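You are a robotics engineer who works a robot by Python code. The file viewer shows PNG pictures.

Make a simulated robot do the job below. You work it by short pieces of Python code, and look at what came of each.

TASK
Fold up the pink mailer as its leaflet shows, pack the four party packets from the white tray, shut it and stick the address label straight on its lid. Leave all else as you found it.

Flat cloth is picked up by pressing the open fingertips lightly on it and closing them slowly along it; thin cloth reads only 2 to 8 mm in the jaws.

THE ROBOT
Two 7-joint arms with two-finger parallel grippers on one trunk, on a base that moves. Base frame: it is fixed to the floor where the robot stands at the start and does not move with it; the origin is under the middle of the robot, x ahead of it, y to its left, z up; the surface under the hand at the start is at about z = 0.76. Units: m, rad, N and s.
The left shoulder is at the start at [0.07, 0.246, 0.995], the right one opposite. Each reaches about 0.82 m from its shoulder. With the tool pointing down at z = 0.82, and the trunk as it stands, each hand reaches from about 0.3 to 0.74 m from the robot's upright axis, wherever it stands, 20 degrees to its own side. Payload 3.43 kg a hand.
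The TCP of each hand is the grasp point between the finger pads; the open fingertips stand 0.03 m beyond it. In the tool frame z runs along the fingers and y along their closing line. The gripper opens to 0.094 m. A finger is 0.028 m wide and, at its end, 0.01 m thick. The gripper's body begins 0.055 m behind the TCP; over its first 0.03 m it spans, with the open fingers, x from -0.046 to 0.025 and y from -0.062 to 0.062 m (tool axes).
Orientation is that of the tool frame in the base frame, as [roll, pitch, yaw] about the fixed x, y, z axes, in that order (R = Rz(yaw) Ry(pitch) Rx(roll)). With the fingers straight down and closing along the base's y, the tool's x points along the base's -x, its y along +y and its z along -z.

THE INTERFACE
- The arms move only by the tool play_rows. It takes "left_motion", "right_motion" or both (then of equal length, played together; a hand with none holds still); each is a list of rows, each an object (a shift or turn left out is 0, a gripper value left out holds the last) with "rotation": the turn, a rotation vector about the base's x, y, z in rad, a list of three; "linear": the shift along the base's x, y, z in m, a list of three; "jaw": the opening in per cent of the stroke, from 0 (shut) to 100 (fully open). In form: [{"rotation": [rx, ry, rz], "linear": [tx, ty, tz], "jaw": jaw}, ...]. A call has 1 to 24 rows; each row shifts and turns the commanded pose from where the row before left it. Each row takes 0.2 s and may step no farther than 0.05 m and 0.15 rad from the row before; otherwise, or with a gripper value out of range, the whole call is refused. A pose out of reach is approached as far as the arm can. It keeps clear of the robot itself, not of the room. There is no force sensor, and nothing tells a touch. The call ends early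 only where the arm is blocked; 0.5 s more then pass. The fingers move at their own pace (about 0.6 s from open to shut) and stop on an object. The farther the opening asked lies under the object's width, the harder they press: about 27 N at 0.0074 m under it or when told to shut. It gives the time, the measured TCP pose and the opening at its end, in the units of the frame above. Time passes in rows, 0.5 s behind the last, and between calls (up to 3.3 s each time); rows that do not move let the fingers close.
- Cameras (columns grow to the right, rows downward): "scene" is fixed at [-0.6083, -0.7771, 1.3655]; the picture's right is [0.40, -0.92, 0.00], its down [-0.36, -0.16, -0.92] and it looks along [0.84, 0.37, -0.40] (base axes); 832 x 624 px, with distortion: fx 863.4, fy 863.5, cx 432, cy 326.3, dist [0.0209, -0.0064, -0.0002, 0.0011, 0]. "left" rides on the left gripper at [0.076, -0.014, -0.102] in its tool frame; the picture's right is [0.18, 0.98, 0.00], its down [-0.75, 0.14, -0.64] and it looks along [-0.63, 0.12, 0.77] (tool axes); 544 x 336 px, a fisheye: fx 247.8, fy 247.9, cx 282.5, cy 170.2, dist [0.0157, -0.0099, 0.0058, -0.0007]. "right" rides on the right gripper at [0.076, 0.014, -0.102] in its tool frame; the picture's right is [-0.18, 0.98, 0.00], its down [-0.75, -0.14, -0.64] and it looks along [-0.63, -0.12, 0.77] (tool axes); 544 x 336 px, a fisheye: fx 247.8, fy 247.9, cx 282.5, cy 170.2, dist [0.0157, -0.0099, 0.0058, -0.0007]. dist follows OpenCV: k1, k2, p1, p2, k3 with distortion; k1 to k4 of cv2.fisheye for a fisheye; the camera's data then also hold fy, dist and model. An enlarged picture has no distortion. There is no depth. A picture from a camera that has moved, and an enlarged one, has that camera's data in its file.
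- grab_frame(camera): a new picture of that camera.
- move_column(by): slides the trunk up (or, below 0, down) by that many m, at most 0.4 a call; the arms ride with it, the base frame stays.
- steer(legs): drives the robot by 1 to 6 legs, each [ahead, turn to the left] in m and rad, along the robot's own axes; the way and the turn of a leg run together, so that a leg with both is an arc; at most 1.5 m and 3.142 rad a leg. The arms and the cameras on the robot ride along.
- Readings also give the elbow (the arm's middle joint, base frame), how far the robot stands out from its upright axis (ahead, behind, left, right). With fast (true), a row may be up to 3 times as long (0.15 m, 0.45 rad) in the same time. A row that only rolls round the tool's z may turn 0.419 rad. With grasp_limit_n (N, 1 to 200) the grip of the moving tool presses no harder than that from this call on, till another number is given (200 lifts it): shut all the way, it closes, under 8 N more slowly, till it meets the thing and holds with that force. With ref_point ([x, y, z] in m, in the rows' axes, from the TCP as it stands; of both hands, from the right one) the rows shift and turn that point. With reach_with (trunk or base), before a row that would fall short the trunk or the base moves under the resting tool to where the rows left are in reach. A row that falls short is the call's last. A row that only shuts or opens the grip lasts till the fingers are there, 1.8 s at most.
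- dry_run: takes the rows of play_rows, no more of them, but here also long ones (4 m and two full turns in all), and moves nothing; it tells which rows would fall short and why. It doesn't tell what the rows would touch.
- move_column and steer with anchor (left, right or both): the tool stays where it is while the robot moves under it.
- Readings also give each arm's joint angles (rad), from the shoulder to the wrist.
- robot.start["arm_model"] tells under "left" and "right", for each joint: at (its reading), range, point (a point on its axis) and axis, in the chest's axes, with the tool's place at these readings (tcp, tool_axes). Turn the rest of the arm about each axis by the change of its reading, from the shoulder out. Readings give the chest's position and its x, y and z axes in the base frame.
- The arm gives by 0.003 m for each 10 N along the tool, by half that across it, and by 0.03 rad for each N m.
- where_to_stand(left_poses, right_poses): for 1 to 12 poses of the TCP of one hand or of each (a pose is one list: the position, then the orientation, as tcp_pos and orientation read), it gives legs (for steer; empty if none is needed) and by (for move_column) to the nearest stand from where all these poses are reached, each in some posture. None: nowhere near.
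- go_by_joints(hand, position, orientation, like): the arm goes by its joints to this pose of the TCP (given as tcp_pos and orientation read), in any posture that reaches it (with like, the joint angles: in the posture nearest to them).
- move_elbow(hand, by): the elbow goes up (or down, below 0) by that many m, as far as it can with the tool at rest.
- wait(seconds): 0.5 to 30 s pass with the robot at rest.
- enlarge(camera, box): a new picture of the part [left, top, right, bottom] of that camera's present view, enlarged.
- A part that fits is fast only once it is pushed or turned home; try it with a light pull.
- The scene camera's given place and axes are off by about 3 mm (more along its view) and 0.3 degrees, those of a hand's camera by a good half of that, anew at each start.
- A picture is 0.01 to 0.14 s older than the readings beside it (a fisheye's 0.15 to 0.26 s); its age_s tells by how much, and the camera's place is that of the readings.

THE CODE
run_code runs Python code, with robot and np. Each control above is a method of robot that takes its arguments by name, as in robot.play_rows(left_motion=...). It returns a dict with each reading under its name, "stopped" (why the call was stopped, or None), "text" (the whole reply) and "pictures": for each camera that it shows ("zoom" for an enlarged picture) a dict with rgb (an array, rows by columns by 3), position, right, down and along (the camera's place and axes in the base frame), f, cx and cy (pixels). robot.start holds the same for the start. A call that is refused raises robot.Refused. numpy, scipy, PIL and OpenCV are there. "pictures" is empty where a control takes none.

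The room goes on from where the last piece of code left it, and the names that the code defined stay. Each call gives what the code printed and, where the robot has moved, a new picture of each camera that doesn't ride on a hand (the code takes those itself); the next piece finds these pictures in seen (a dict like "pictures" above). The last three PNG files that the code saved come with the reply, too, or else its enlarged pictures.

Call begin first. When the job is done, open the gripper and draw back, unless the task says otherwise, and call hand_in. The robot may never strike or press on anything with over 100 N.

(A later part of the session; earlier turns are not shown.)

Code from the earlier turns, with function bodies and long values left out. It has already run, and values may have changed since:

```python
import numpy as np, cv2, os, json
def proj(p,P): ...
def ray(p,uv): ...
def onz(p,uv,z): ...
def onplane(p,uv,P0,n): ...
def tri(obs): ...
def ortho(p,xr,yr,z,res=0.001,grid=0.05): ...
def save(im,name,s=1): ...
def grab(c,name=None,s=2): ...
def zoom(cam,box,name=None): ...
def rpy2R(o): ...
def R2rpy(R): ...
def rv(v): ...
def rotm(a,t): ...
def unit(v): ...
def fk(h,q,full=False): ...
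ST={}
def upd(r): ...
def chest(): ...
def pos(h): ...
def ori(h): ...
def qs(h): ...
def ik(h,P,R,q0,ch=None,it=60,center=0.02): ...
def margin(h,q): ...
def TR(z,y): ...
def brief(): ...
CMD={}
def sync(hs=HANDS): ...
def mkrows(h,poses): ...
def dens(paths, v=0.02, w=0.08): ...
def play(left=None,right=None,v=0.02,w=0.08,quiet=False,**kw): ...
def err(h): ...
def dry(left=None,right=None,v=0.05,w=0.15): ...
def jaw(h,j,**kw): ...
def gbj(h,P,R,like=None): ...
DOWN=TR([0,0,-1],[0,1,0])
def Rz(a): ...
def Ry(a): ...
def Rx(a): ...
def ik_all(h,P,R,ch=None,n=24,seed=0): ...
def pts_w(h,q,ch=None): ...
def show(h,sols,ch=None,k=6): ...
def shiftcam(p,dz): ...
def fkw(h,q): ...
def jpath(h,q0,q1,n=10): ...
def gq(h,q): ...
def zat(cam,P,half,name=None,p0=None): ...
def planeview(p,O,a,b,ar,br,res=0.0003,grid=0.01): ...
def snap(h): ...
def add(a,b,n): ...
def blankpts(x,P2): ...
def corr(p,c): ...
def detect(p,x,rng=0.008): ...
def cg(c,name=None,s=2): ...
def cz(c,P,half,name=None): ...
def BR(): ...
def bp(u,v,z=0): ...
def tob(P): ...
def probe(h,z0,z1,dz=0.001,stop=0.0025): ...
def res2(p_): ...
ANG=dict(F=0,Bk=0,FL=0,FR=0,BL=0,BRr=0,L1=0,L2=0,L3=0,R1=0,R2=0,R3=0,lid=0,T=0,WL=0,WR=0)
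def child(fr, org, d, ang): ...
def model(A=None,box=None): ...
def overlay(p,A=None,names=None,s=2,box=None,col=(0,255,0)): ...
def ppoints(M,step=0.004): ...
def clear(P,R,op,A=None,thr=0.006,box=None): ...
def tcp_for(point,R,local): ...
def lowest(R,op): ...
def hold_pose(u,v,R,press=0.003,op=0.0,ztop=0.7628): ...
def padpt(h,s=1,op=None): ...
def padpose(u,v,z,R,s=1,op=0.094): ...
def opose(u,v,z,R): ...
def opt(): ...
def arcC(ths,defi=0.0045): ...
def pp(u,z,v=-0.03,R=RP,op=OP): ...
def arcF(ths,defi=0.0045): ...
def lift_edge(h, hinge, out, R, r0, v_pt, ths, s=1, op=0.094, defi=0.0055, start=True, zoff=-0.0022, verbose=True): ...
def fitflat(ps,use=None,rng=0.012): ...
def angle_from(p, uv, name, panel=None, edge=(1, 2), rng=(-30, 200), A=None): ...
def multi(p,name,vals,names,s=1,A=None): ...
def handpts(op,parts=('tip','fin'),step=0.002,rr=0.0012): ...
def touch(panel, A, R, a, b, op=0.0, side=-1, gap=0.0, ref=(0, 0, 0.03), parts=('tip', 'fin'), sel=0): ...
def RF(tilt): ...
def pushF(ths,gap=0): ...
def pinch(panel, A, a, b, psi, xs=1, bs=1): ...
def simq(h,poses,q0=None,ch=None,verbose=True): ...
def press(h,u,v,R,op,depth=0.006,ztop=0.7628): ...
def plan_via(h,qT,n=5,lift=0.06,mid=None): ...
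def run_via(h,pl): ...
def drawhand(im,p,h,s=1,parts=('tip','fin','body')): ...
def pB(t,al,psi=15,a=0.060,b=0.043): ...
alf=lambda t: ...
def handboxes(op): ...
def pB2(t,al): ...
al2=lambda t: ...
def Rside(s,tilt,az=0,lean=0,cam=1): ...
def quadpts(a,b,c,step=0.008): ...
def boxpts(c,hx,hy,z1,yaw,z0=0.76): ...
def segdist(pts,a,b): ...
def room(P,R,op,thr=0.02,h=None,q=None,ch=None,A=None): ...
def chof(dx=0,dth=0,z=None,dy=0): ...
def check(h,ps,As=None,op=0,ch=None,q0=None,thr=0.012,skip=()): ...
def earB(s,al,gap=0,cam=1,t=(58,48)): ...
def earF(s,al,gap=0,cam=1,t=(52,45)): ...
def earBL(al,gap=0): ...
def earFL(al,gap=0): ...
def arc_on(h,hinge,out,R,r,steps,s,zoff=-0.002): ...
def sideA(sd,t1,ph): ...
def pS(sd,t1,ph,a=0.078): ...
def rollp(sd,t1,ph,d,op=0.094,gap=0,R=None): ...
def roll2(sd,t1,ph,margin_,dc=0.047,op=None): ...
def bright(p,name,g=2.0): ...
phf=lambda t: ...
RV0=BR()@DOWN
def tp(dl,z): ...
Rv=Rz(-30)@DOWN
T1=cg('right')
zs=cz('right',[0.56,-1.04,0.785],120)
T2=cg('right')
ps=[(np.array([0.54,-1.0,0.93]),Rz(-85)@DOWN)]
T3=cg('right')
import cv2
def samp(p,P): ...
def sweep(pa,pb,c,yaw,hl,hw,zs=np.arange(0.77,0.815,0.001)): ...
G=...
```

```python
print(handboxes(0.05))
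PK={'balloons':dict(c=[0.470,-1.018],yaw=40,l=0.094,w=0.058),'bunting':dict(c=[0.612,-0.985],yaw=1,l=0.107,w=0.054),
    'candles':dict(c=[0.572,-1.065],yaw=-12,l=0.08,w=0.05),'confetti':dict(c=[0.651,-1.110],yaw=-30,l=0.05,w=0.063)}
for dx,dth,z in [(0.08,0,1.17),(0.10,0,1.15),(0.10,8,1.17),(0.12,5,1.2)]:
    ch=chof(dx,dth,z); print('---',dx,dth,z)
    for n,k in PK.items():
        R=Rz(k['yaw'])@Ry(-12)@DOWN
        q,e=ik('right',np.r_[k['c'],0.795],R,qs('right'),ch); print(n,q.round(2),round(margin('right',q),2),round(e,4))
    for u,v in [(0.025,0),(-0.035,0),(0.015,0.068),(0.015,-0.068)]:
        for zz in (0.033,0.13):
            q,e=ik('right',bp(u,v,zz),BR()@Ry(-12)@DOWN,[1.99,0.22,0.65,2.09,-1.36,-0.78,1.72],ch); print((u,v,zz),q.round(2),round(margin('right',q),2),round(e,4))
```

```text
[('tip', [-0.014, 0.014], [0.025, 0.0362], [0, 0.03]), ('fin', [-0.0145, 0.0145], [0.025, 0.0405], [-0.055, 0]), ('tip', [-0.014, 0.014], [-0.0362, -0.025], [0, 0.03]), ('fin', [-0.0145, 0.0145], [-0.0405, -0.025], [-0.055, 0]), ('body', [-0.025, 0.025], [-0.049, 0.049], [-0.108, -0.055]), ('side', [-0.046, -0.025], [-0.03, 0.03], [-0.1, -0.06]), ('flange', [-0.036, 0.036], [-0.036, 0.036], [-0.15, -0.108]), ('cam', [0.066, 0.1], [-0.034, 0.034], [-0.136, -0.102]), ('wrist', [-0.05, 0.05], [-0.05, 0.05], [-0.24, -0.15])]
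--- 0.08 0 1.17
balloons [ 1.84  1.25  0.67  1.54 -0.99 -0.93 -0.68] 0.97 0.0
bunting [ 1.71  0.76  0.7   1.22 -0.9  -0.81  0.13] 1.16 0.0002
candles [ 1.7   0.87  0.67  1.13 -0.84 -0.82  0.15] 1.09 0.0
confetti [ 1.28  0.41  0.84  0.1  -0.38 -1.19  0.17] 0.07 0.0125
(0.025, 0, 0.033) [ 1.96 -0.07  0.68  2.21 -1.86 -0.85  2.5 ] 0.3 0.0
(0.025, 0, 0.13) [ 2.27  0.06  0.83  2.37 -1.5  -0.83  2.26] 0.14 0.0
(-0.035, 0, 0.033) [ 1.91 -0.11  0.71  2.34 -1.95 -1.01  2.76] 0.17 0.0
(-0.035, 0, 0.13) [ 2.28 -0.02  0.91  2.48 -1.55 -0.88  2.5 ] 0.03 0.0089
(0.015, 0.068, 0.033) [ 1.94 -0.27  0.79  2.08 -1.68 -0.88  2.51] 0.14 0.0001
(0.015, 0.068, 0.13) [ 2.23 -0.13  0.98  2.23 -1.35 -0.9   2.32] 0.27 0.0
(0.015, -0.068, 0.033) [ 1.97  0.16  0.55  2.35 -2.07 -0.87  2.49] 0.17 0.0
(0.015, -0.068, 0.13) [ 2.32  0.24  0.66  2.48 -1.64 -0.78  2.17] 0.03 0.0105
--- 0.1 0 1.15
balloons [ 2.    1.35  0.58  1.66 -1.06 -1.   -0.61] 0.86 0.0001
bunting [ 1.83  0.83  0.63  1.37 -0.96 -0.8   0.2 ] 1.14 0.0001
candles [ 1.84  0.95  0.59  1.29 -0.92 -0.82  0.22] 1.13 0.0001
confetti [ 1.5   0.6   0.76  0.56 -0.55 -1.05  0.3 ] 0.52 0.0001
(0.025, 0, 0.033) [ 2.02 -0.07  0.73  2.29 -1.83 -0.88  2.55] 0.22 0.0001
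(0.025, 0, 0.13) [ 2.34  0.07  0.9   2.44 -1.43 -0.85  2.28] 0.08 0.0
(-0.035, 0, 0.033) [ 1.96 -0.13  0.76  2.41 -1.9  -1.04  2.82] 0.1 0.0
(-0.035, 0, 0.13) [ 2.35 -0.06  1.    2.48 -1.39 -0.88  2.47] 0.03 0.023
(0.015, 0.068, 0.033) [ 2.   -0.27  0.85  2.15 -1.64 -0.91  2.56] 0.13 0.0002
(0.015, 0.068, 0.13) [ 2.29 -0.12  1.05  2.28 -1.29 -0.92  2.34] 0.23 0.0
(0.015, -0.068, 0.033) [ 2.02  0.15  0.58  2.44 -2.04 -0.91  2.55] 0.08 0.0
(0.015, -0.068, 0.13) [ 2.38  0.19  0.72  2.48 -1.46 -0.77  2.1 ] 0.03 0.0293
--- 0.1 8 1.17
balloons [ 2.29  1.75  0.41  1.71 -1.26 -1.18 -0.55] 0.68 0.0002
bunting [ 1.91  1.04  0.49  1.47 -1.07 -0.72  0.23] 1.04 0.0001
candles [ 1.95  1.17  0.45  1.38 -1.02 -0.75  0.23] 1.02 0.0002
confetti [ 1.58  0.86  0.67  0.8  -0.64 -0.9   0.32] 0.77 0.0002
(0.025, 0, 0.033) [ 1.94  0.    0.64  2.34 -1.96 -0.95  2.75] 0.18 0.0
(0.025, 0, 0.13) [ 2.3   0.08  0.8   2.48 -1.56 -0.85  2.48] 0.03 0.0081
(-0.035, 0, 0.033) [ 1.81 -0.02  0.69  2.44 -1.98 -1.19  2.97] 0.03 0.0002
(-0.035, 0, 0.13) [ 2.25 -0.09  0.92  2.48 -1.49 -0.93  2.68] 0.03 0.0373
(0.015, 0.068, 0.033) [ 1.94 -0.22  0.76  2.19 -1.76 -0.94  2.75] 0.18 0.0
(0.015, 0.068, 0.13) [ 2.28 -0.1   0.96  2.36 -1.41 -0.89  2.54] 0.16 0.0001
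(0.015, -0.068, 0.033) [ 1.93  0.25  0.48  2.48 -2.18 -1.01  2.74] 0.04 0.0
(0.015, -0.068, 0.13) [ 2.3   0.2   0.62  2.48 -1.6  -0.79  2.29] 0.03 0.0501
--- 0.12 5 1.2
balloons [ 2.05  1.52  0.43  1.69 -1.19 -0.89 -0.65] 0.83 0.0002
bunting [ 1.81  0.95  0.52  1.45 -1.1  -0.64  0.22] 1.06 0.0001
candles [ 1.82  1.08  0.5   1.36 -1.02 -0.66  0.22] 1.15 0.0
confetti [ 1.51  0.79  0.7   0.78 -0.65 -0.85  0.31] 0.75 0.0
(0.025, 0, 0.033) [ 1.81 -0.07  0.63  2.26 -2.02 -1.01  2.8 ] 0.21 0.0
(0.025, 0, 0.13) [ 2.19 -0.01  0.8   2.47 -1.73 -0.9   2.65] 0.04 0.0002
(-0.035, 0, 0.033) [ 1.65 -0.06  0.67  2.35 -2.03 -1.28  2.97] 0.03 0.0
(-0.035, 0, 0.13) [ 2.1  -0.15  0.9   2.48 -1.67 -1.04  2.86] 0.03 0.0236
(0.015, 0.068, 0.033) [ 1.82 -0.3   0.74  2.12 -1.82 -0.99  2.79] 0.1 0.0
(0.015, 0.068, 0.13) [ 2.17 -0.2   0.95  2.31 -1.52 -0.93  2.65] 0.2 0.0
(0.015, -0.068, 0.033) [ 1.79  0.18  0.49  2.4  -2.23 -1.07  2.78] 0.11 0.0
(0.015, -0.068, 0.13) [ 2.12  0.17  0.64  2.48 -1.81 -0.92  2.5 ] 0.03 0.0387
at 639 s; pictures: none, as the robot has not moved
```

```python
for dx,dth,tl in [(0.06,0,15),(0.07,0,12),(0.07,3,12),(0.08,0,10)]:
    print('---',dx,dth,tl)
    ch=chof(dx,dth,1.10)
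    for n in ('confetti','candles'):
        k=PK[n]
        for zz in (0.795,0.86):
            R=Rz(k['yaw'])@Ry(-tl)@DOWN
            q,e=ik('right',np.r_[k['c'],zz],R,qs('right'),ch); print(n,q.round(2),round(margin('right',q),2),round(e,4))
    ch=chof(dx,dth,1.25)
    for u,v in [(0.025,0),(-0.035,0),(0.015,-0.068),(-0.035,-0.15)]:
        for zz in (0.033,0.125):
            q,e=ik('right',bp(u,v,zz),BR()@Ry(-tl)@DOWN,[1.99,0.22,0.65,2.09,-1.36,-0.78,1.72],ch); print((u,v,zz),q.round(2),round(margin('right',q),2),round(e,4))
```

```text
--- 0.06 0 15
confetti [ 1.44  0.45  0.84  0.19 -0.44 -1.23  0.23] 0.16 0.0047
confetti [ 1.64  0.54  0.78  0.42 -0.48 -1.28  0.34] 0.38 0.0002
candles [ 1.88  0.91  0.65  1.2  -0.84 -0.91  0.2 ] 1.09 0.0001
candles [ 2.06  0.94  0.62  1.26 -0.82 -1.05  0.27] 0.91 0.0001
(0.025, 0, 0.033) [ 1.68 -0.08  0.58  1.98 -2.08 -0.91  2.56] 0.32 0.0002
(0.025, 0, 0.125) [ 2.   -0.05  0.68  2.21 -1.88 -0.86  2.49] 0.3 0.0
(-0.035, 0, 0.033) [ 1.62 -0.11  0.57  2.11 -2.15 -1.08  2.77] 0.23 0.0
(-0.035, 0, 0.125) [ 1.96 -0.09  0.71  2.35 -1.95 -1.02  2.75] 0.16 0.0
(0.015, -0.068, 0.033) [ 1.68  0.16  0.5   2.11 -2.27 -0.93  2.54] 0.41 0.0
(0.015, -0.068, 0.125) [ 2.01  0.18  0.55  2.35 -2.08 -0.88  2.48] 0.17 0.0
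(-0.035, -0.15, 0.033) [ 1.67  0.49  0.35  2.27 -2.56 -1.    2.51] 0.24 0.0
(-0.035, -0.15, 0.125) [ 2.    0.51  0.32  2.48 -2.36 -0.93  2.39] 0.03 0.0148
--- 0.07 0 12
confetti [ 1.44  0.45  0.83  0.19 -0.42 -1.3   0.26] 0.16 0.0045
confetti [ 1.65  0.54  0.78  0.42 -0.46 -1.35  0.36] 0.38 0.0001
candles [ 1.89  0.91  0.64  1.2  -0.82 -0.97  0.22] 1.08 0.0001
candles [ 2.07  0.94  0.61  1.27 -0.79 -1.12  0.29] 0.9 0.0
(0.025, 0, 0.033) [ 1.69 -0.1   0.58  1.99 -2.03 -0.86  2.52] 0.31 0.0001
(0.025, 0, 0.125) [ 2.01 -0.05  0.69  2.21 -1.81 -0.82  2.43] 0.3 0.0
(-0.035, 0, 0.033) [ 1.63 -0.11  0.58  2.11 -2.11 -1.03  2.74] 0.26 0.0
(-0.035, 0, 0.125) [ 1.96 -0.09  0.72  2.35 -1.91 -0.97  2.7 ] 0.16 0.0
(0.015, -0.068, 0.033) [ 1.69  0.14  0.5   2.11 -2.22 -0.89  2.5 ] 0.4 0.0001
(0.015, -0.068, 0.125) [ 2.02  0.17  0.55  2.35 -2.02 -0.83  2.43] 0.16 0.0
(-0.035, -0.15, 0.033) [ 1.68  0.48  0.35  2.28 -2.52 -0.96  2.48] 0.23 0.0
(-0.035, -0.15, 0.125) [ 2.01  0.5   0.33  2.48 -2.29 -0.89  2.34] 0.03 0.0163
--- 0.07 3 12
confetti [ 1.55  0.61  0.77  0.45 -0.48 -1.2   0.3 ] 0.41 0.0001
confetti [ 1.75  0.68  0.72  0.62 -0.52 -1.27  0.4 ] 0.58 0.0
candles [ 1.96  1.    0.58  1.27 -0.86 -0.96  0.24] 1.01 0.0001
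candles [ 2.15  1.04  0.54  1.33 -0.84 -1.12  0.31] 0.82 0.0
(0.025, 0, 0.033) [ 1.69 -0.05  0.56  2.02 -2.06 -0.88  2.58] 0.35 0.0001
(0.025, 0, 0.125) [ 2.01 -0.01  0.66  2.25 -1.85 -0.84  2.5 ] 0.26 0.0
(-0.035, 0, 0.033) [ 1.62 -0.08  0.57  2.14 -2.13 -1.05  2.8 ] 0.21 0.0
(-0.035, 0, 0.125) [ 1.96 -0.06  0.7   2.38 -1.93 -0.99  2.76] 0.13 0.0
(0.015, -0.068, 0.033) [ 1.69  0.19  0.48  2.15 -2.26 -0.91  2.56] 0.37 0.0
(0.015, -0.068, 0.125) [ 2.02  0.21  0.52  2.39 -2.06 -0.86  2.49] 0.13 0.0
(-0.035, -0.15, 0.033) [ 1.67  0.52  0.31  2.3  -2.56 -0.99  2.54] 0.21 0.0
(-0.035, -0.15, 0.125) [ 2.    0.53  0.29  2.48 -2.33 -0.9   2.38] 0.03 0.0249
--- 0.08 0 10
confetti [ 1.44  0.45  0.83  0.19 -0.4  -1.35  0.27] 0.16 0.0018
confetti [ 1.68  0.57  0.76  0.49 -0.46 -1.37  0.39] 0.45 0.0001
candles [ 1.91  0.92  0.62  1.23 -0.82 -1.01  0.25] 1.06 0.0001
candles [ 2.09  0.95  0.59  1.29 -0.79 -1.16  0.31] 0.88 0.0
(0.025, 0, 0.033) [ 1.7  -0.11  0.58  2.   -2.   -0.84  2.49] 0.3 0.0
(0.025, 0, 0.125) [ 2.01 -0.05  0.69  2.22 -1.78 -0.81  2.41] 0.29 0.0002
(-0.035, 0, 0.033) [ 1.63 -0.12  0.58  2.12 -2.09 -1.    2.72] 0.28 0.0
(-0.035, 0, 0.125) [ 1.96 -0.09  0.73  2.36 -1.88 -0.95  2.68] 0.16 0.0002
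(0.015, -0.068, 0.033) [ 1.69  0.13  0.5   2.12 -2.19 -0.87  2.48] 0.39 0.0001
(0.015, -0.068, 0.125) [ 2.03  0.15  0.55  2.36 -1.99 -0.81  2.41] 0.15 0.0
(-0.035, -0.15, 0.033) [ 1.68  0.46  0.34  2.29 -2.49 -0.94  2.47] 0.22 0.0
(-0.035, -0.15, 0.125) [ 2.    0.48  0.33  2.48 -2.25 -0.87  2.32] 0.03 0.0191
at 639 s; pictures: none, as the robot has not moved
```

```python
RL=CMD['left'][1]
ps=[(np.array([0.42,-0.30,0.92]),Rz(-70)@DOWN),(np.array([0.46,-0.16,0.92]),Rz(-30)@DOWN),(np.array([0.49,-0.075,0.92]),Rz(-12)@DOWN),(np.array([0.45,0.05,0.95]),Rz(20)@DOWN),(np.array([0.27,0.17,1.0]),Rz(60)@DOWN)]
check('left',ps,op=0.08)
print(RL.round(2))
```

```text
0 None [-0.019  0.262  0.159] q [ 2.07  0.98  0.48  2.47 -1.65 -1.12  0.85] m 0.04  [] []
1 None [-0.     0.407  0.159] q [ 2.18  2.03  0.51  2.4  -1.58 -1.74  0.86] m 0.11  [] []
2 None [0.017 0.495 0.159] q [ 2.16  2.18  0.7   2.22 -1.49 -1.79  0.86] m 0.29  [] []
3 None [-0.042  0.613  0.189] q [ 2.03  2.43  1.05  2.1  -1.35 -1.91  1.03] m 0.13  [] []
4 None [-0.237  0.705  0.239] q [ 0.19  2.54  1.35  2.02  0.02 -0.58 -0.14] m 0.03  [] []
[[ 0.15  0.99 -0.02]
 [ 0.98 -0.15 -0.1 ]
 [-0.1  -0.   -0.99]]
at 639 s; pictures: none, as the robot has not moved
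```

```python
ps=[(np.array([0.44,-0.30,0.91]),Rz(-70)@DOWN),(np.array([0.47,-0.16,0.91]),Rz(-40)@DOWN),(np.array([0.49,-0.075,0.91]),Rz(-12)@DOWN),(np.array([0.46,0.12,0.98]),Rz(10)@DOWN)]
check('left',ps,op=0.08)
dry(left=ps[:3])
dry(left=ps)
```

```text
0 None [0.001 0.265 0.149] q [ 2.03  0.97  0.5   2.4  -1.63 -1.09  0.78] m 0.11  [] []
1 None [0.009 0.408 0.149] q [ 2.2   1.96  0.48  2.35 -1.59 -1.66  0.68] m 0.16  [] []
2 None [0.017 0.495 0.149] q [ 2.15  2.16  0.68  2.2  -1.52 -1.74  0.85] m 0.31  [] []
3 None [-0.042  0.684  0.219] q [ 2.01  2.36  1.19  1.9  -1.23 -1.98  0.72] m 0.2  [] []
every row is in reach
every row is in reach
at 639 s; pictures: scene
```

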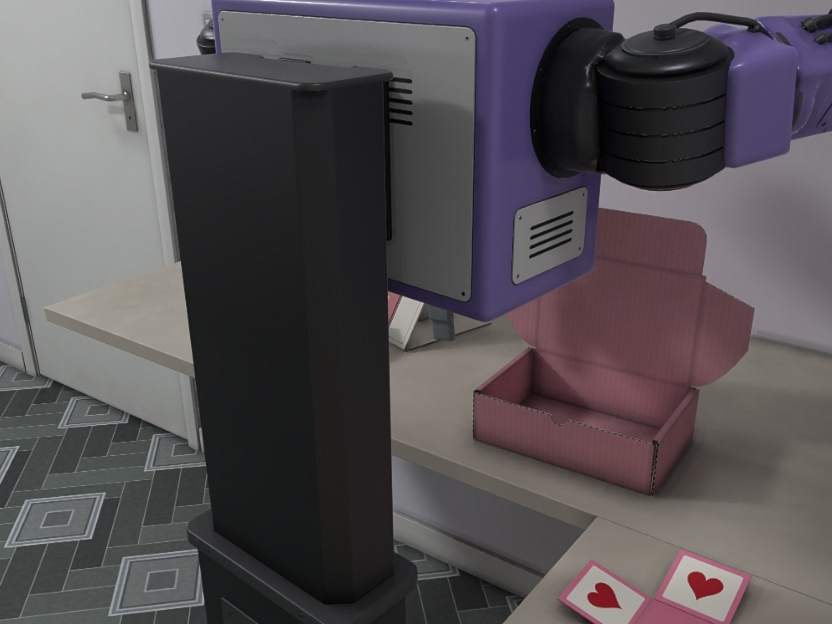

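```python
play(left=[(ps[0][0],ps[0][1],100),ps[1]],v=0.035,w=0.12)
robot.wait(seconds=0.6); D1=cg('left'); save(D1['rgb'],'a.png',2)
play(left=[ps[2]],v=0.035,w=0.12)
robot.wait(seconds=0.6); D2=cg('left'); save(D2['rgb'],'b.png',2)
play(left=[ps[3]],v=0.035,w=0.12)
robot.wait(seconds=0.6); D3=cg('left'); save(D3['rgb'],'c.png',2)
brief()
```

```text
left at [ 0.4689 -0.1584  0.9084] err mm [-1.1  1.6 -1.6] rot [ 0.001 -0.004  0.002] open 0.0941 qm 0.16
left at [ 0.4907 -0.0745  0.9107] err mm [0.7 0.5 0.7] rot [ 0.007  0.003 -0.002] open 0.0941 qm 0.31
left at [0.4597 0.1206 0.9787] err mm [-0.3  0.6 -1.3] rot [0.003 0.004 0.003] open 0.0941 qm 0.2
left [0.4597 0.1206 0.9787] z [-0.  0. -1.] y [-0.18  0.98  0.  ] open 0.0941 q [ 2.03  2.37  1.2   1.9  -1.22 -2.02  0.74] elb [0.13 0.06 1.16]
right [ 0.5395 -1.      0.9314] z [ 0.01 -0.01 -1.  ] y [1.   0.09 0.01] open 0.0935 q [ 1.8   0.57  0.48  0.94 -0.41 -1.17  1.49] elb [ 0.27 -0.89  1.28]
t 646.7 base [0.0784, -0.4197, -0.307] chest [0.0778, -0.4182, 1.2495] stopped None
at 647 s; pictures: scene, a.png, b.png, c.png
```

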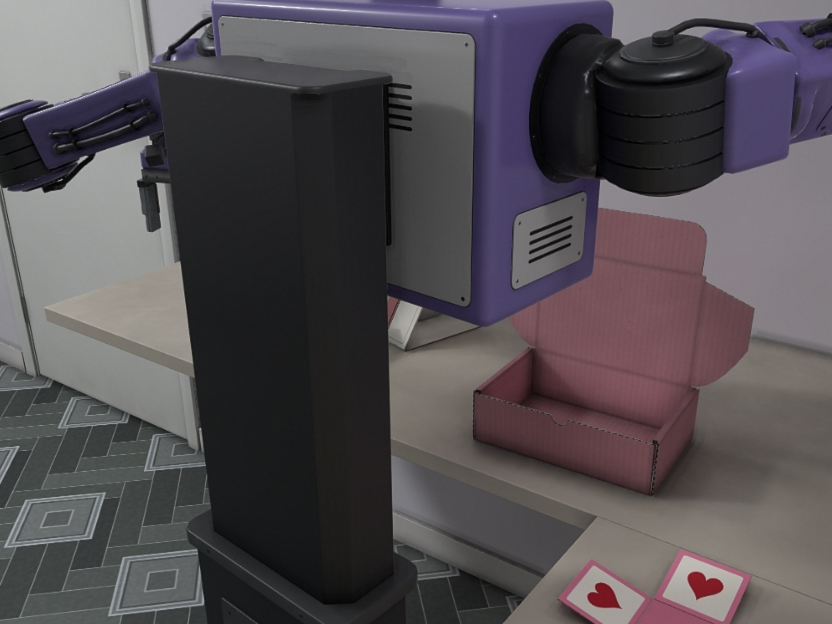

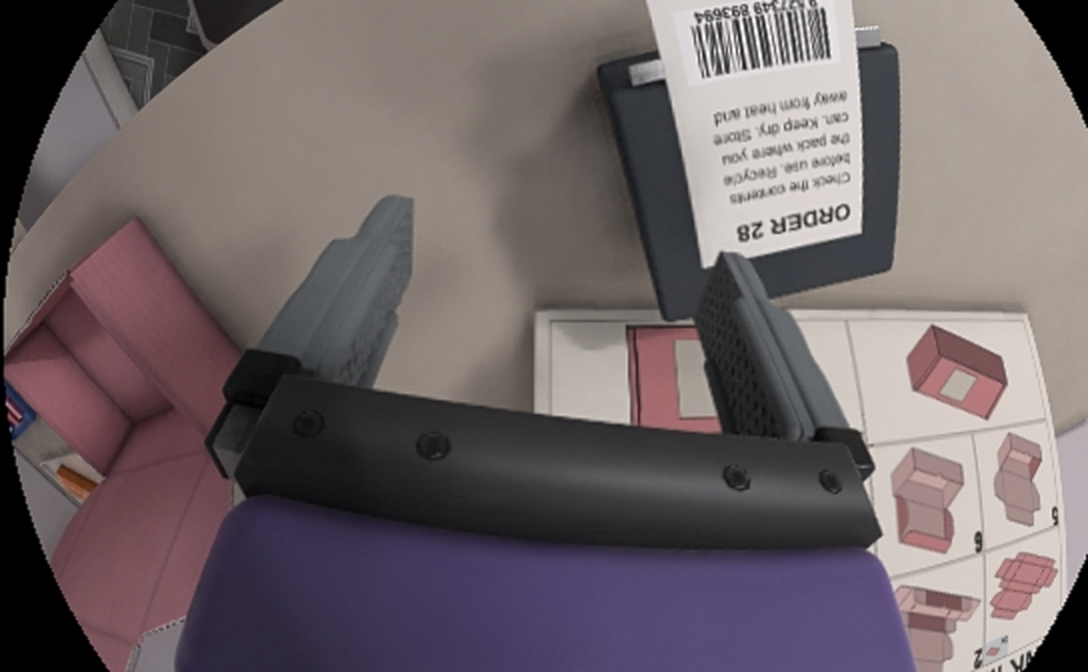

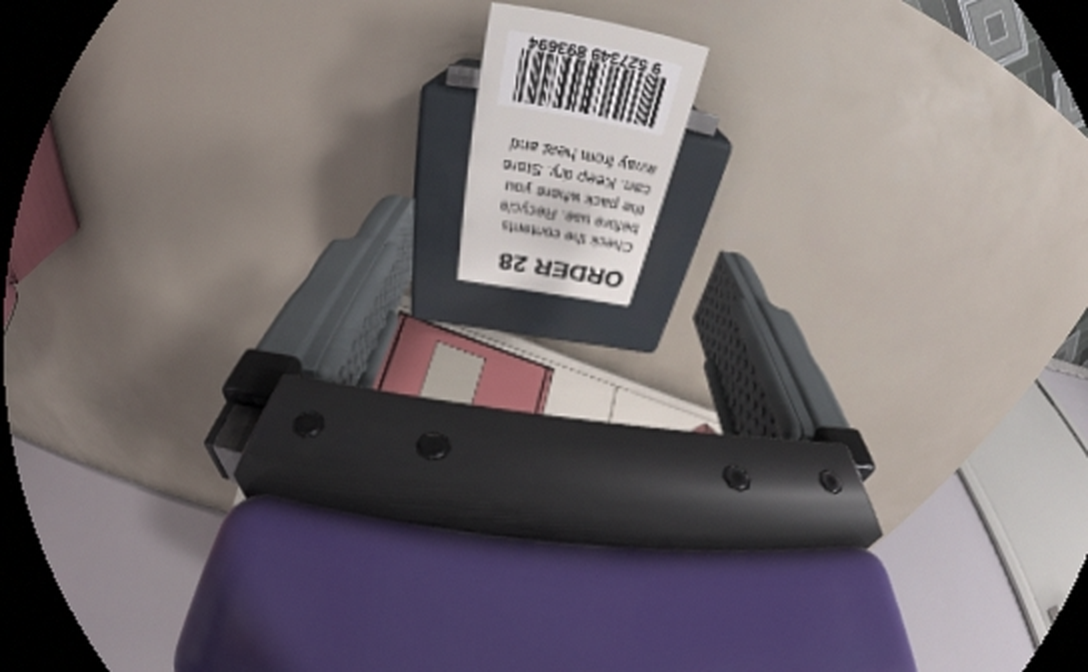

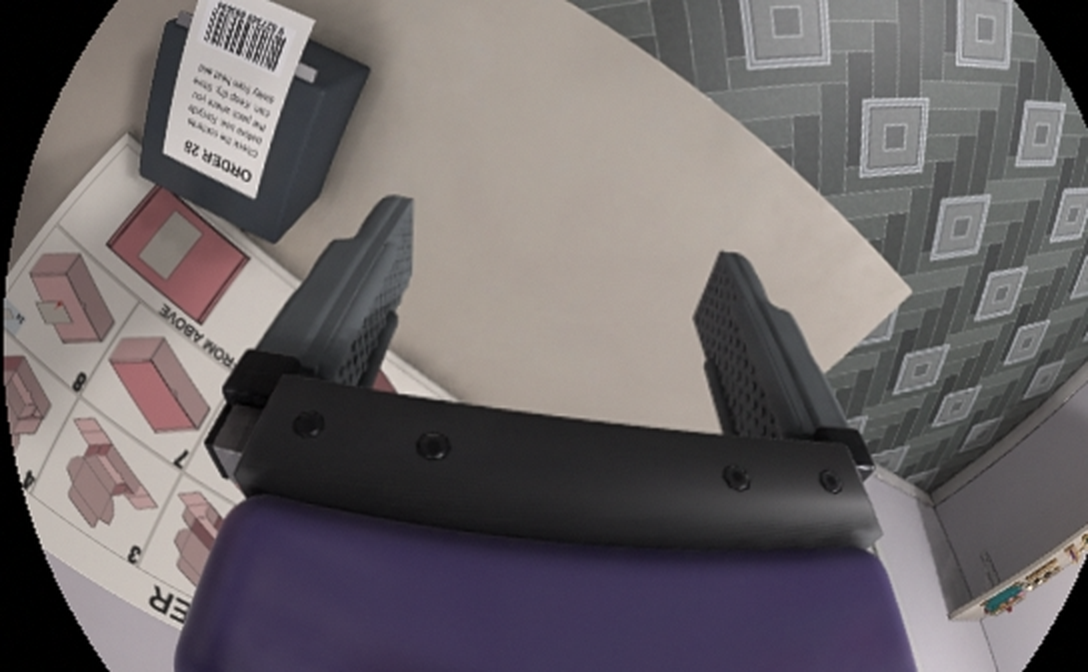

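```python
play(right=[(np.array([0.48,-0.99,0.93]),Rz(-15)@DOWN)],v=0.04,w=0.14)
r=upd(robot.steer(legs=[[0.08,0.052]])); sync(); brief()
ps=[(np.array([0.60,-1.07,0.875]),Rz(-12)@Ry(-12)@DOWN)]
check('right',ps,op=0.09)
play(right=ps,v=0.03,w=0.12)
robot.wait(seconds=0.6)
T4=cg('right'); save(T4['rgb'],'a.png',2)
save(ortho(T4,(0.50,0.73),(-1.18,-0.93),0.785,0.0003),'b.png',1)
for n in ('bunting','candles','confetti'): print(n,sweep(T1,T4,*G[n]),sweep(T2,T4,*G[n]),sweep(T3,T4,*G[n]))
```

```text
right at [ 0.4791 -0.9899  0.9315] err mm [-0.9  0.1  1.5] rot [ 0.004 -0.012 -0.003] open 0.0935 qm 1.03
left [0.51   0.1174 0.9801] z [-0.01  0.01 -1.  ] y [-0.23  0.97  0.01] open 0.0941 q [ 2.03  2.36  1.2   1.9  -1.22 -2.02  0.74] elb [0.18 0.04 1.15]
right [ 0.5875 -0.991   0.931 ] z [ 0.01  0.01 -1.  ] y [0.21 0.98 0.01] open 0.0935 q [ 1.94  0.84  0.56  1.31 -0.76 -1.13  0.45] elb [ 0.3  -0.95  1.3 ]
t 651.6 base [0.1561, -0.4418, -0.256] chest [0.157, -0.4411, 1.2462] stopped None
0 None [ 0.273 -0.473  0.114] q [ 1.67  0.89  0.7   1.04 -0.78 -0.86  0.11] m 1.01  [] []
right at [ 0.6003 -1.0694  0.8772] err mm [0.3 0.6 2.2] rot [ 0.001 -0.002  0.   ] open 0.0935 qm 1.01
bunting (np.float64(0.783), np.float64(0.78)) (np.float64(0.781), np.float64(0.74)) (np.float64(0.785), np.float64(0.42))
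candles (np.float64(0.783), np.float64(0.62)) (np.float64(0.783), np.float64(0.26)) (np.float64(0.787), np.float64(0.02))
confetti (np.float64(0.791), np.float64(0.86)) (np.float64(0.786), np.float64(0.87)) (np.float64(0.814), np.float64(0.45))
at 654 s; pictures: scene, a.png, b.png
```

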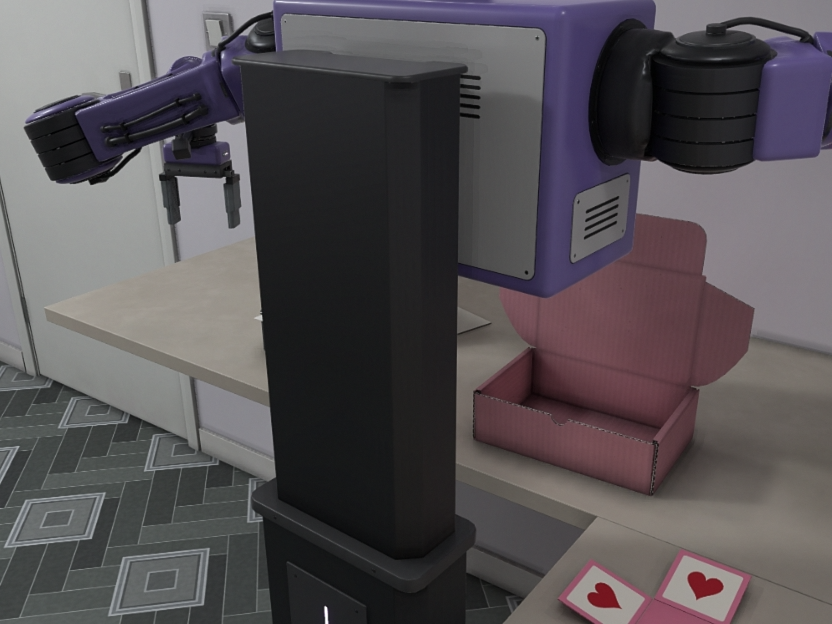

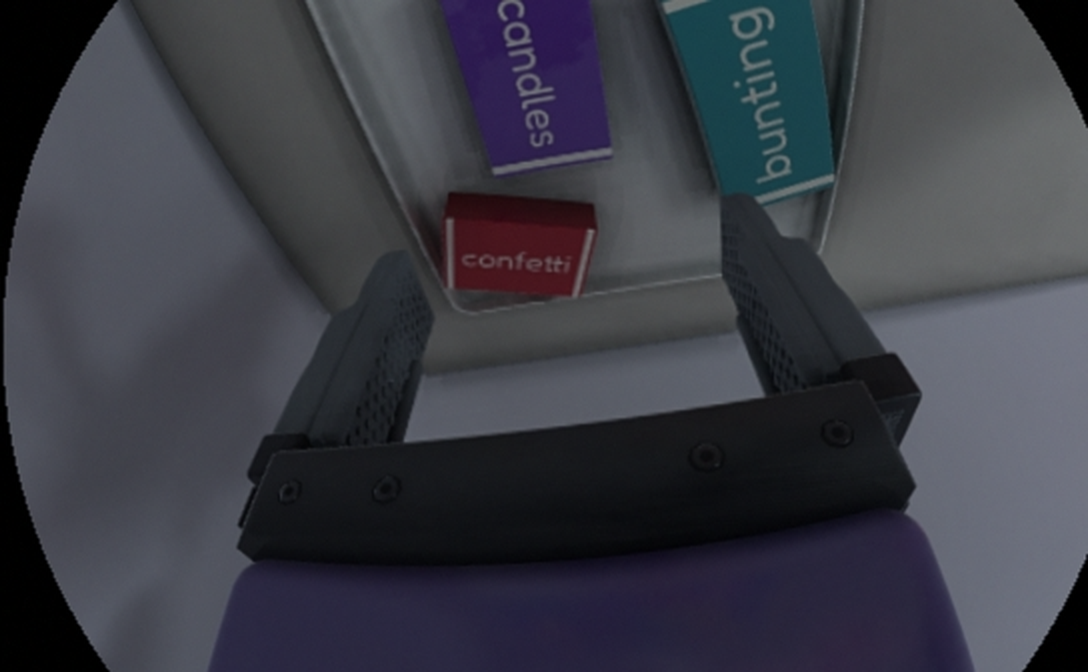

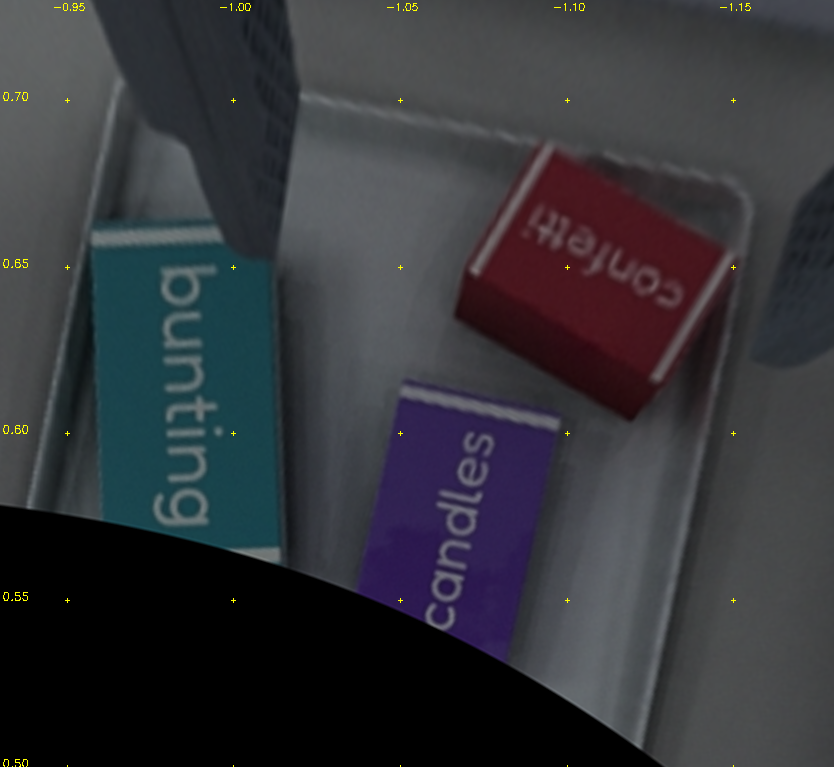

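```python
def Rpk(yaw,tl=12): return Rz(yaw)@Ry(-tl)@DOWN
play(right=[(np.array([0.565,-1.063,0.855]),Rpk(-12),80)],v=0.03,w=0.12)
robot.wait(seconds=0.6)
T5=cg('right'); save(T5['rgb'],'a.png',2)
print(sweep(T1,T5,*G['candles']),sweep(T2,T5,*G['candles']),sweep(T3,T5,*G['candles']))
save(np.hstack([np.array(ortho(p,(0.50,0.64),(-1.12,-1.0),0.784,0.0003,0.01)) for p in (T5,T3)]),'b.png',1)
```

```text
right at [ 0.5648 -1.0628  0.8563] err mm [-0.2  0.2  1.3] rot [-0.001 -0.003 -0.   ] open 0.0754 qm 1.17
(np.float64(0.788), np.float64(0.82)) (np.float64(0.783), np.float64(0.87)) (np.float64(0.783), np.float64(0.57))
at 655 s; pictures: scene, a.png, b.png
```

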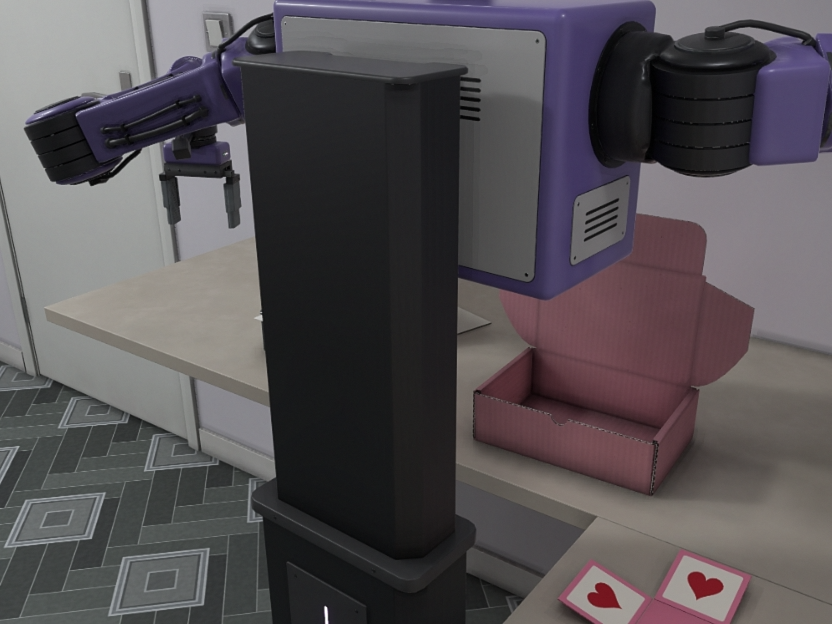

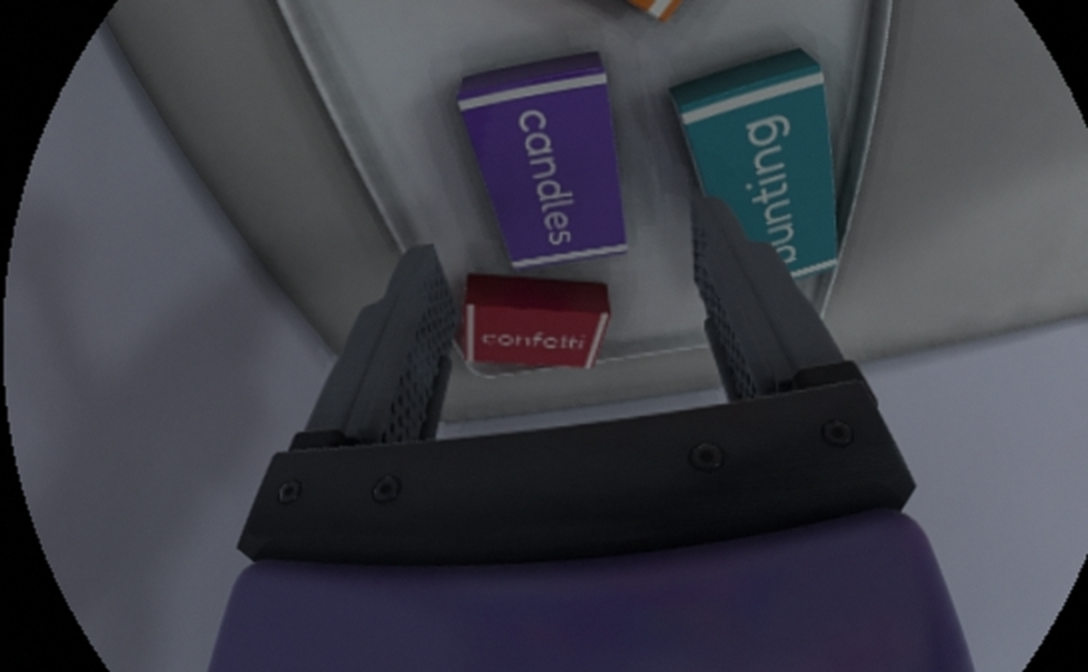

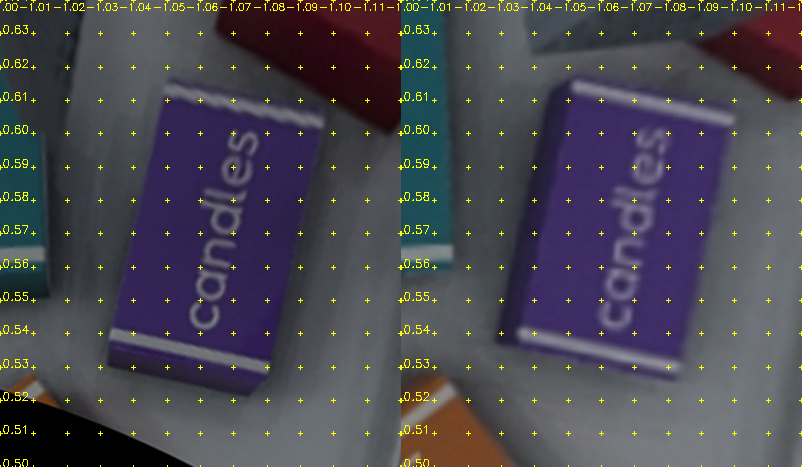

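```python
PK['candles'].update(c=[0.5718,-1.065],yaw=-12.1,l=0.081,w=0.049)
def pick(n,zg=0.7995,extra=0.016,off=0.0,force=14,zup=0.86,tl=12):
    k=PK[n]; R=Rpk(k['yaw'],tl); d=Rz(k['yaw'])@[1,0,0]
    P=np.r_[k['c'],zg]+d*(off-0.022*np.sin(np.radians(tl)))
    j=min(100,(k['w']+extra)/0.094*100)
    play(right=[(P+[0,0,0.035],R,j)],v=0.025,w=0.12)
    play(right=[(P,R,j)],v=0.012)
    robot.wait(seconds=0.5); save(cg('right')['rgb'],'a.png',2)
    jaw('right',0,grasp_limit_n=force); upd(robot.wait(seconds=0.8)); err('right')
    k['zg']=pos('right')[2]; k['off']=off; k['op']=ST['right_opening']; k['tl']=tl
    play(right=[(P+[0,0,0.015],R)],v=0.008,quiet=True)
    play(right=[(np.r_[P[:2],zup],R)],v=0.02)
    robot.wait(seconds=0.5); k['pic']=cg('right'); save(k['pic']['rgb'],'b.png',2)
pick('candles')
```

```text
right at [ 0.5663 -1.0629  0.8371] err mm [-1.   1.1  2.6] rot [-0.001 -0.001  0.001] open 0.0645 qm 1.1
right at [ 0.5682 -1.0621  0.7998] err mm [0.9 1.9 0.3] rot [-0.001 -0.001  0.001] open 0.0645 qm 0.99
right open 0.0489 None
right at [ 0.5678 -1.0645  0.8003] err mm [ 0.5 -0.5  0.8] rot [-0.003 -0.003  0.003] open 0.0488 qm 0.99
right at [ 0.5657 -1.0635  0.8607] err mm [-1.6  0.5  0.7] rot [-0.003 -0.001  0.003] open 0.0488 qm 1.16
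at 663 s; pictures: scene, a.png, b.png
```

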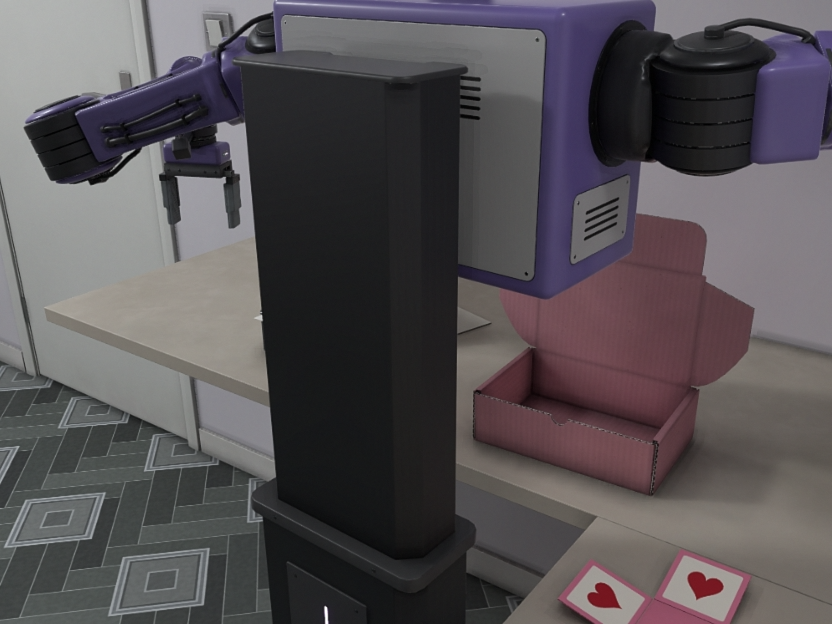

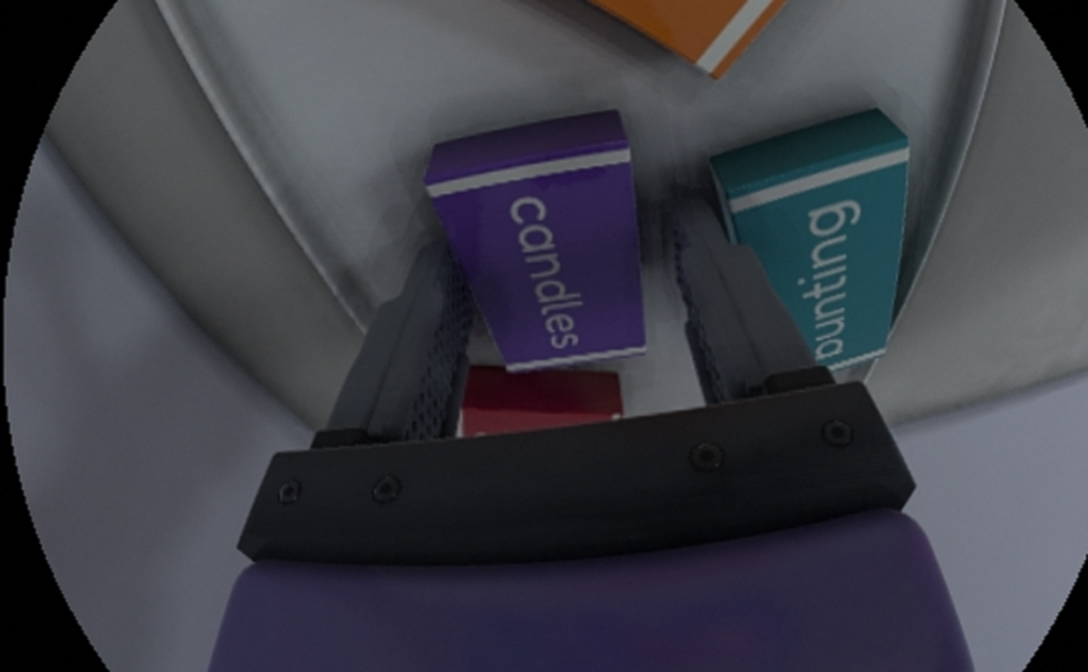

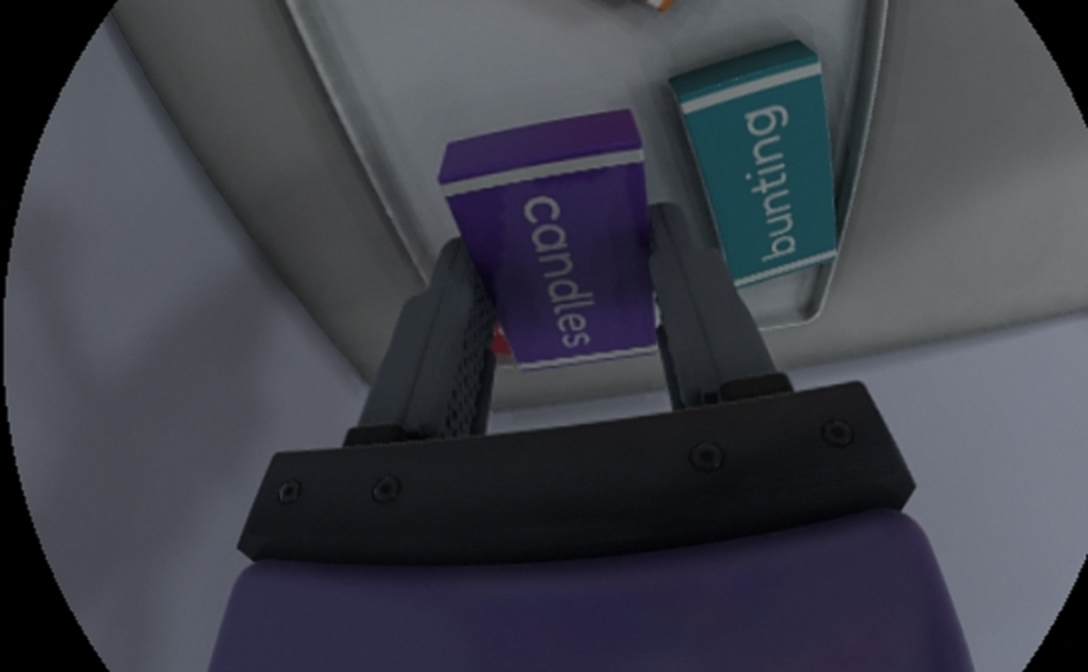

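```python
RB=BR()@Ry(-12)@DOWN
def way(u,v): return [(np.array([0.47,-0.88,0.89]),RB),(bp(0.005,-0.17,0.127),RB),(bp(0.005,v,0.127),RB),(bp(0.5*(u+0.005),v,0.08),RB),(bp(u,v,0.05),RB)]
ps=way(0.029,0.002)
check('right',ps,op=0.05)
dry(right=ps)
```

```text
0 None [ 0.116 -0.304  0.129] q [ 2.32  0.92  0.07  2.1  -1.7  -0.57  1.12] m 0.42  [] []
1 None [ 0.005 -0.17   0.127] q [ 2.01  0.91  0.34  2.48 -2.16 -1.    1.97] m 0.03 FAIL [] []
2 None [0.005 0.002 0.127] q [ 1.66  0.31  0.88  2.33 -1.83 -1.34  2.47] m 0.18  [] []
3 None [0.017 0.002 0.08 ] q [ 1.55  0.29  0.82  2.2  -1.95 -1.28  2.43] m 0.32  [] ['mailer:arm:25']
4 None [0.029 0.002 0.05 ] q [ 1.49  0.27  0.8   2.09 -2.   -1.23  2.39] m 0.42  [] ['mailer:arm:8']
right hand would fall short: row 2 (row 2: joint 4 at its end (1 is at the shoulder); short by 0.006 m and 0.0 rad; another posture of the arm reaches the last pose; with reach_with the robot looks for a place from which the rows are in reach)
at 663 s; pictures: scene
```

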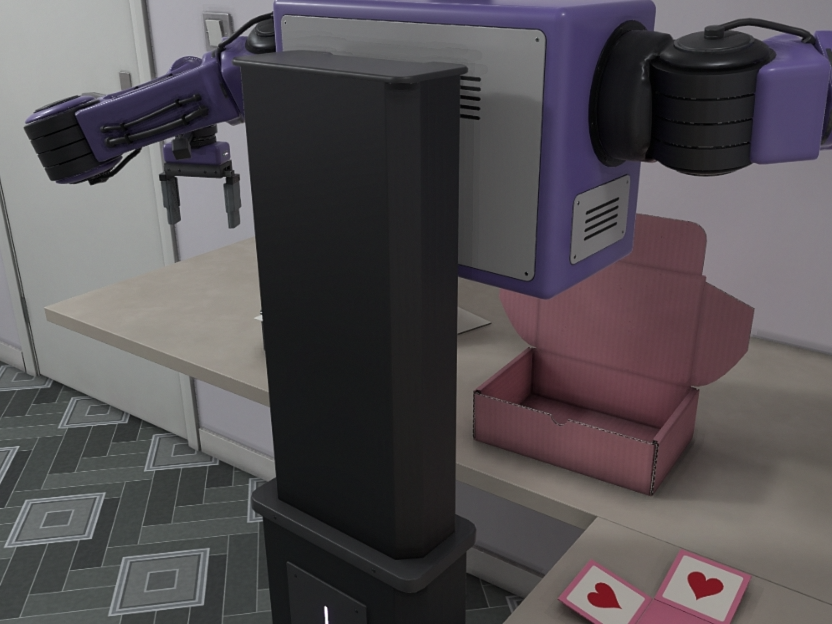

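```python
def way(u,v): return [(np.array([0.47,-0.88,0.89]),BR()@Ry(-4)@DOWN),(bp(0.012,-0.19,0.135),BR()@Ry(-1)@DOWN),(bp(0.005,min(v,-0.06),0.132),BR()@Ry(-4)@DOWN),(bp(0.008,v,0.115),BR()@Ry(-9)@DOWN)]
ps=way(0.029,0.002)
check('right',ps,op=0.05)
dry(right=ps)
play(right=ps[:2],v=0.03,w=0.1)
print(room(pos('right'),ori('right'),0.05,0.05,'right',qs('right')),qs('right'),ST['right_elbow'])
play(right=ps[2:],v=0.025,w=0.1)
print(room(pos('right'),ori('right'),0.05,0.05,'right',qs('right')),qs('right'),ST['right_elbow'])
check('right',[(bp(0.029,0.002,0.039),RB)],op=0.05)
robot.wait(seconds=0.5); p=cg('right'); save(overlay(p,ANG,['base','F','Bk','L3','R3'],2),'a.png',1)
```

```text
0 None [ 0.116 -0.304  0.129] q [ 2.26  0.9   0.16  2.02 -1.36 -0.71  0.9 ] m 0.5  [] []
1 None [ 0.012 -0.19   0.135] q [ 2.24  0.71  0.2   2.43 -1.78 -0.73  1.65] m 0.09  [] []
2 None [ 0.005 -0.06   0.132] q [ 1.95  0.38  0.64  2.39 -1.78 -0.95  2.2 ] m 0.12  [] []
3 None [0.008 0.002 0.115] q [ 1.82  0.15  0.76  2.28 -1.81 -1.07  2.45] m 0.23  [] []
every row is in reach
right at [ 0.3829 -0.7517  0.8987] err mm [-1.   0.2  2.3] rot [-0.001 -0.003  0.003] open 0.0488 qm 0.08
[] [ 2.21   0.848  0.246  2.438 -1.761 -0.866  1.62 ] [0.2782, -0.946, 1.3432]
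right at [ 0.4068 -0.5602  0.8779] err mm [-1.6  1.3  1.5] rot [-0.004 -0.    -0.003] open 0.0488 qm 0.23
['mailer:arm:47'] [ 1.777  0.188  0.778  2.279 -1.813 -1.124  2.45 ] [0.4284, -0.8022, 1.2893]
0 None [0.029 0.002 0.039] q [ 1.57  0.13  0.68  2.05 -2.04 -1.07  2.48] m 0.46  ['base:tip:5.4', 'table:tip:8.1'] ['mailer:arm:4']
at 669 s; pictures: scene, a.png
```

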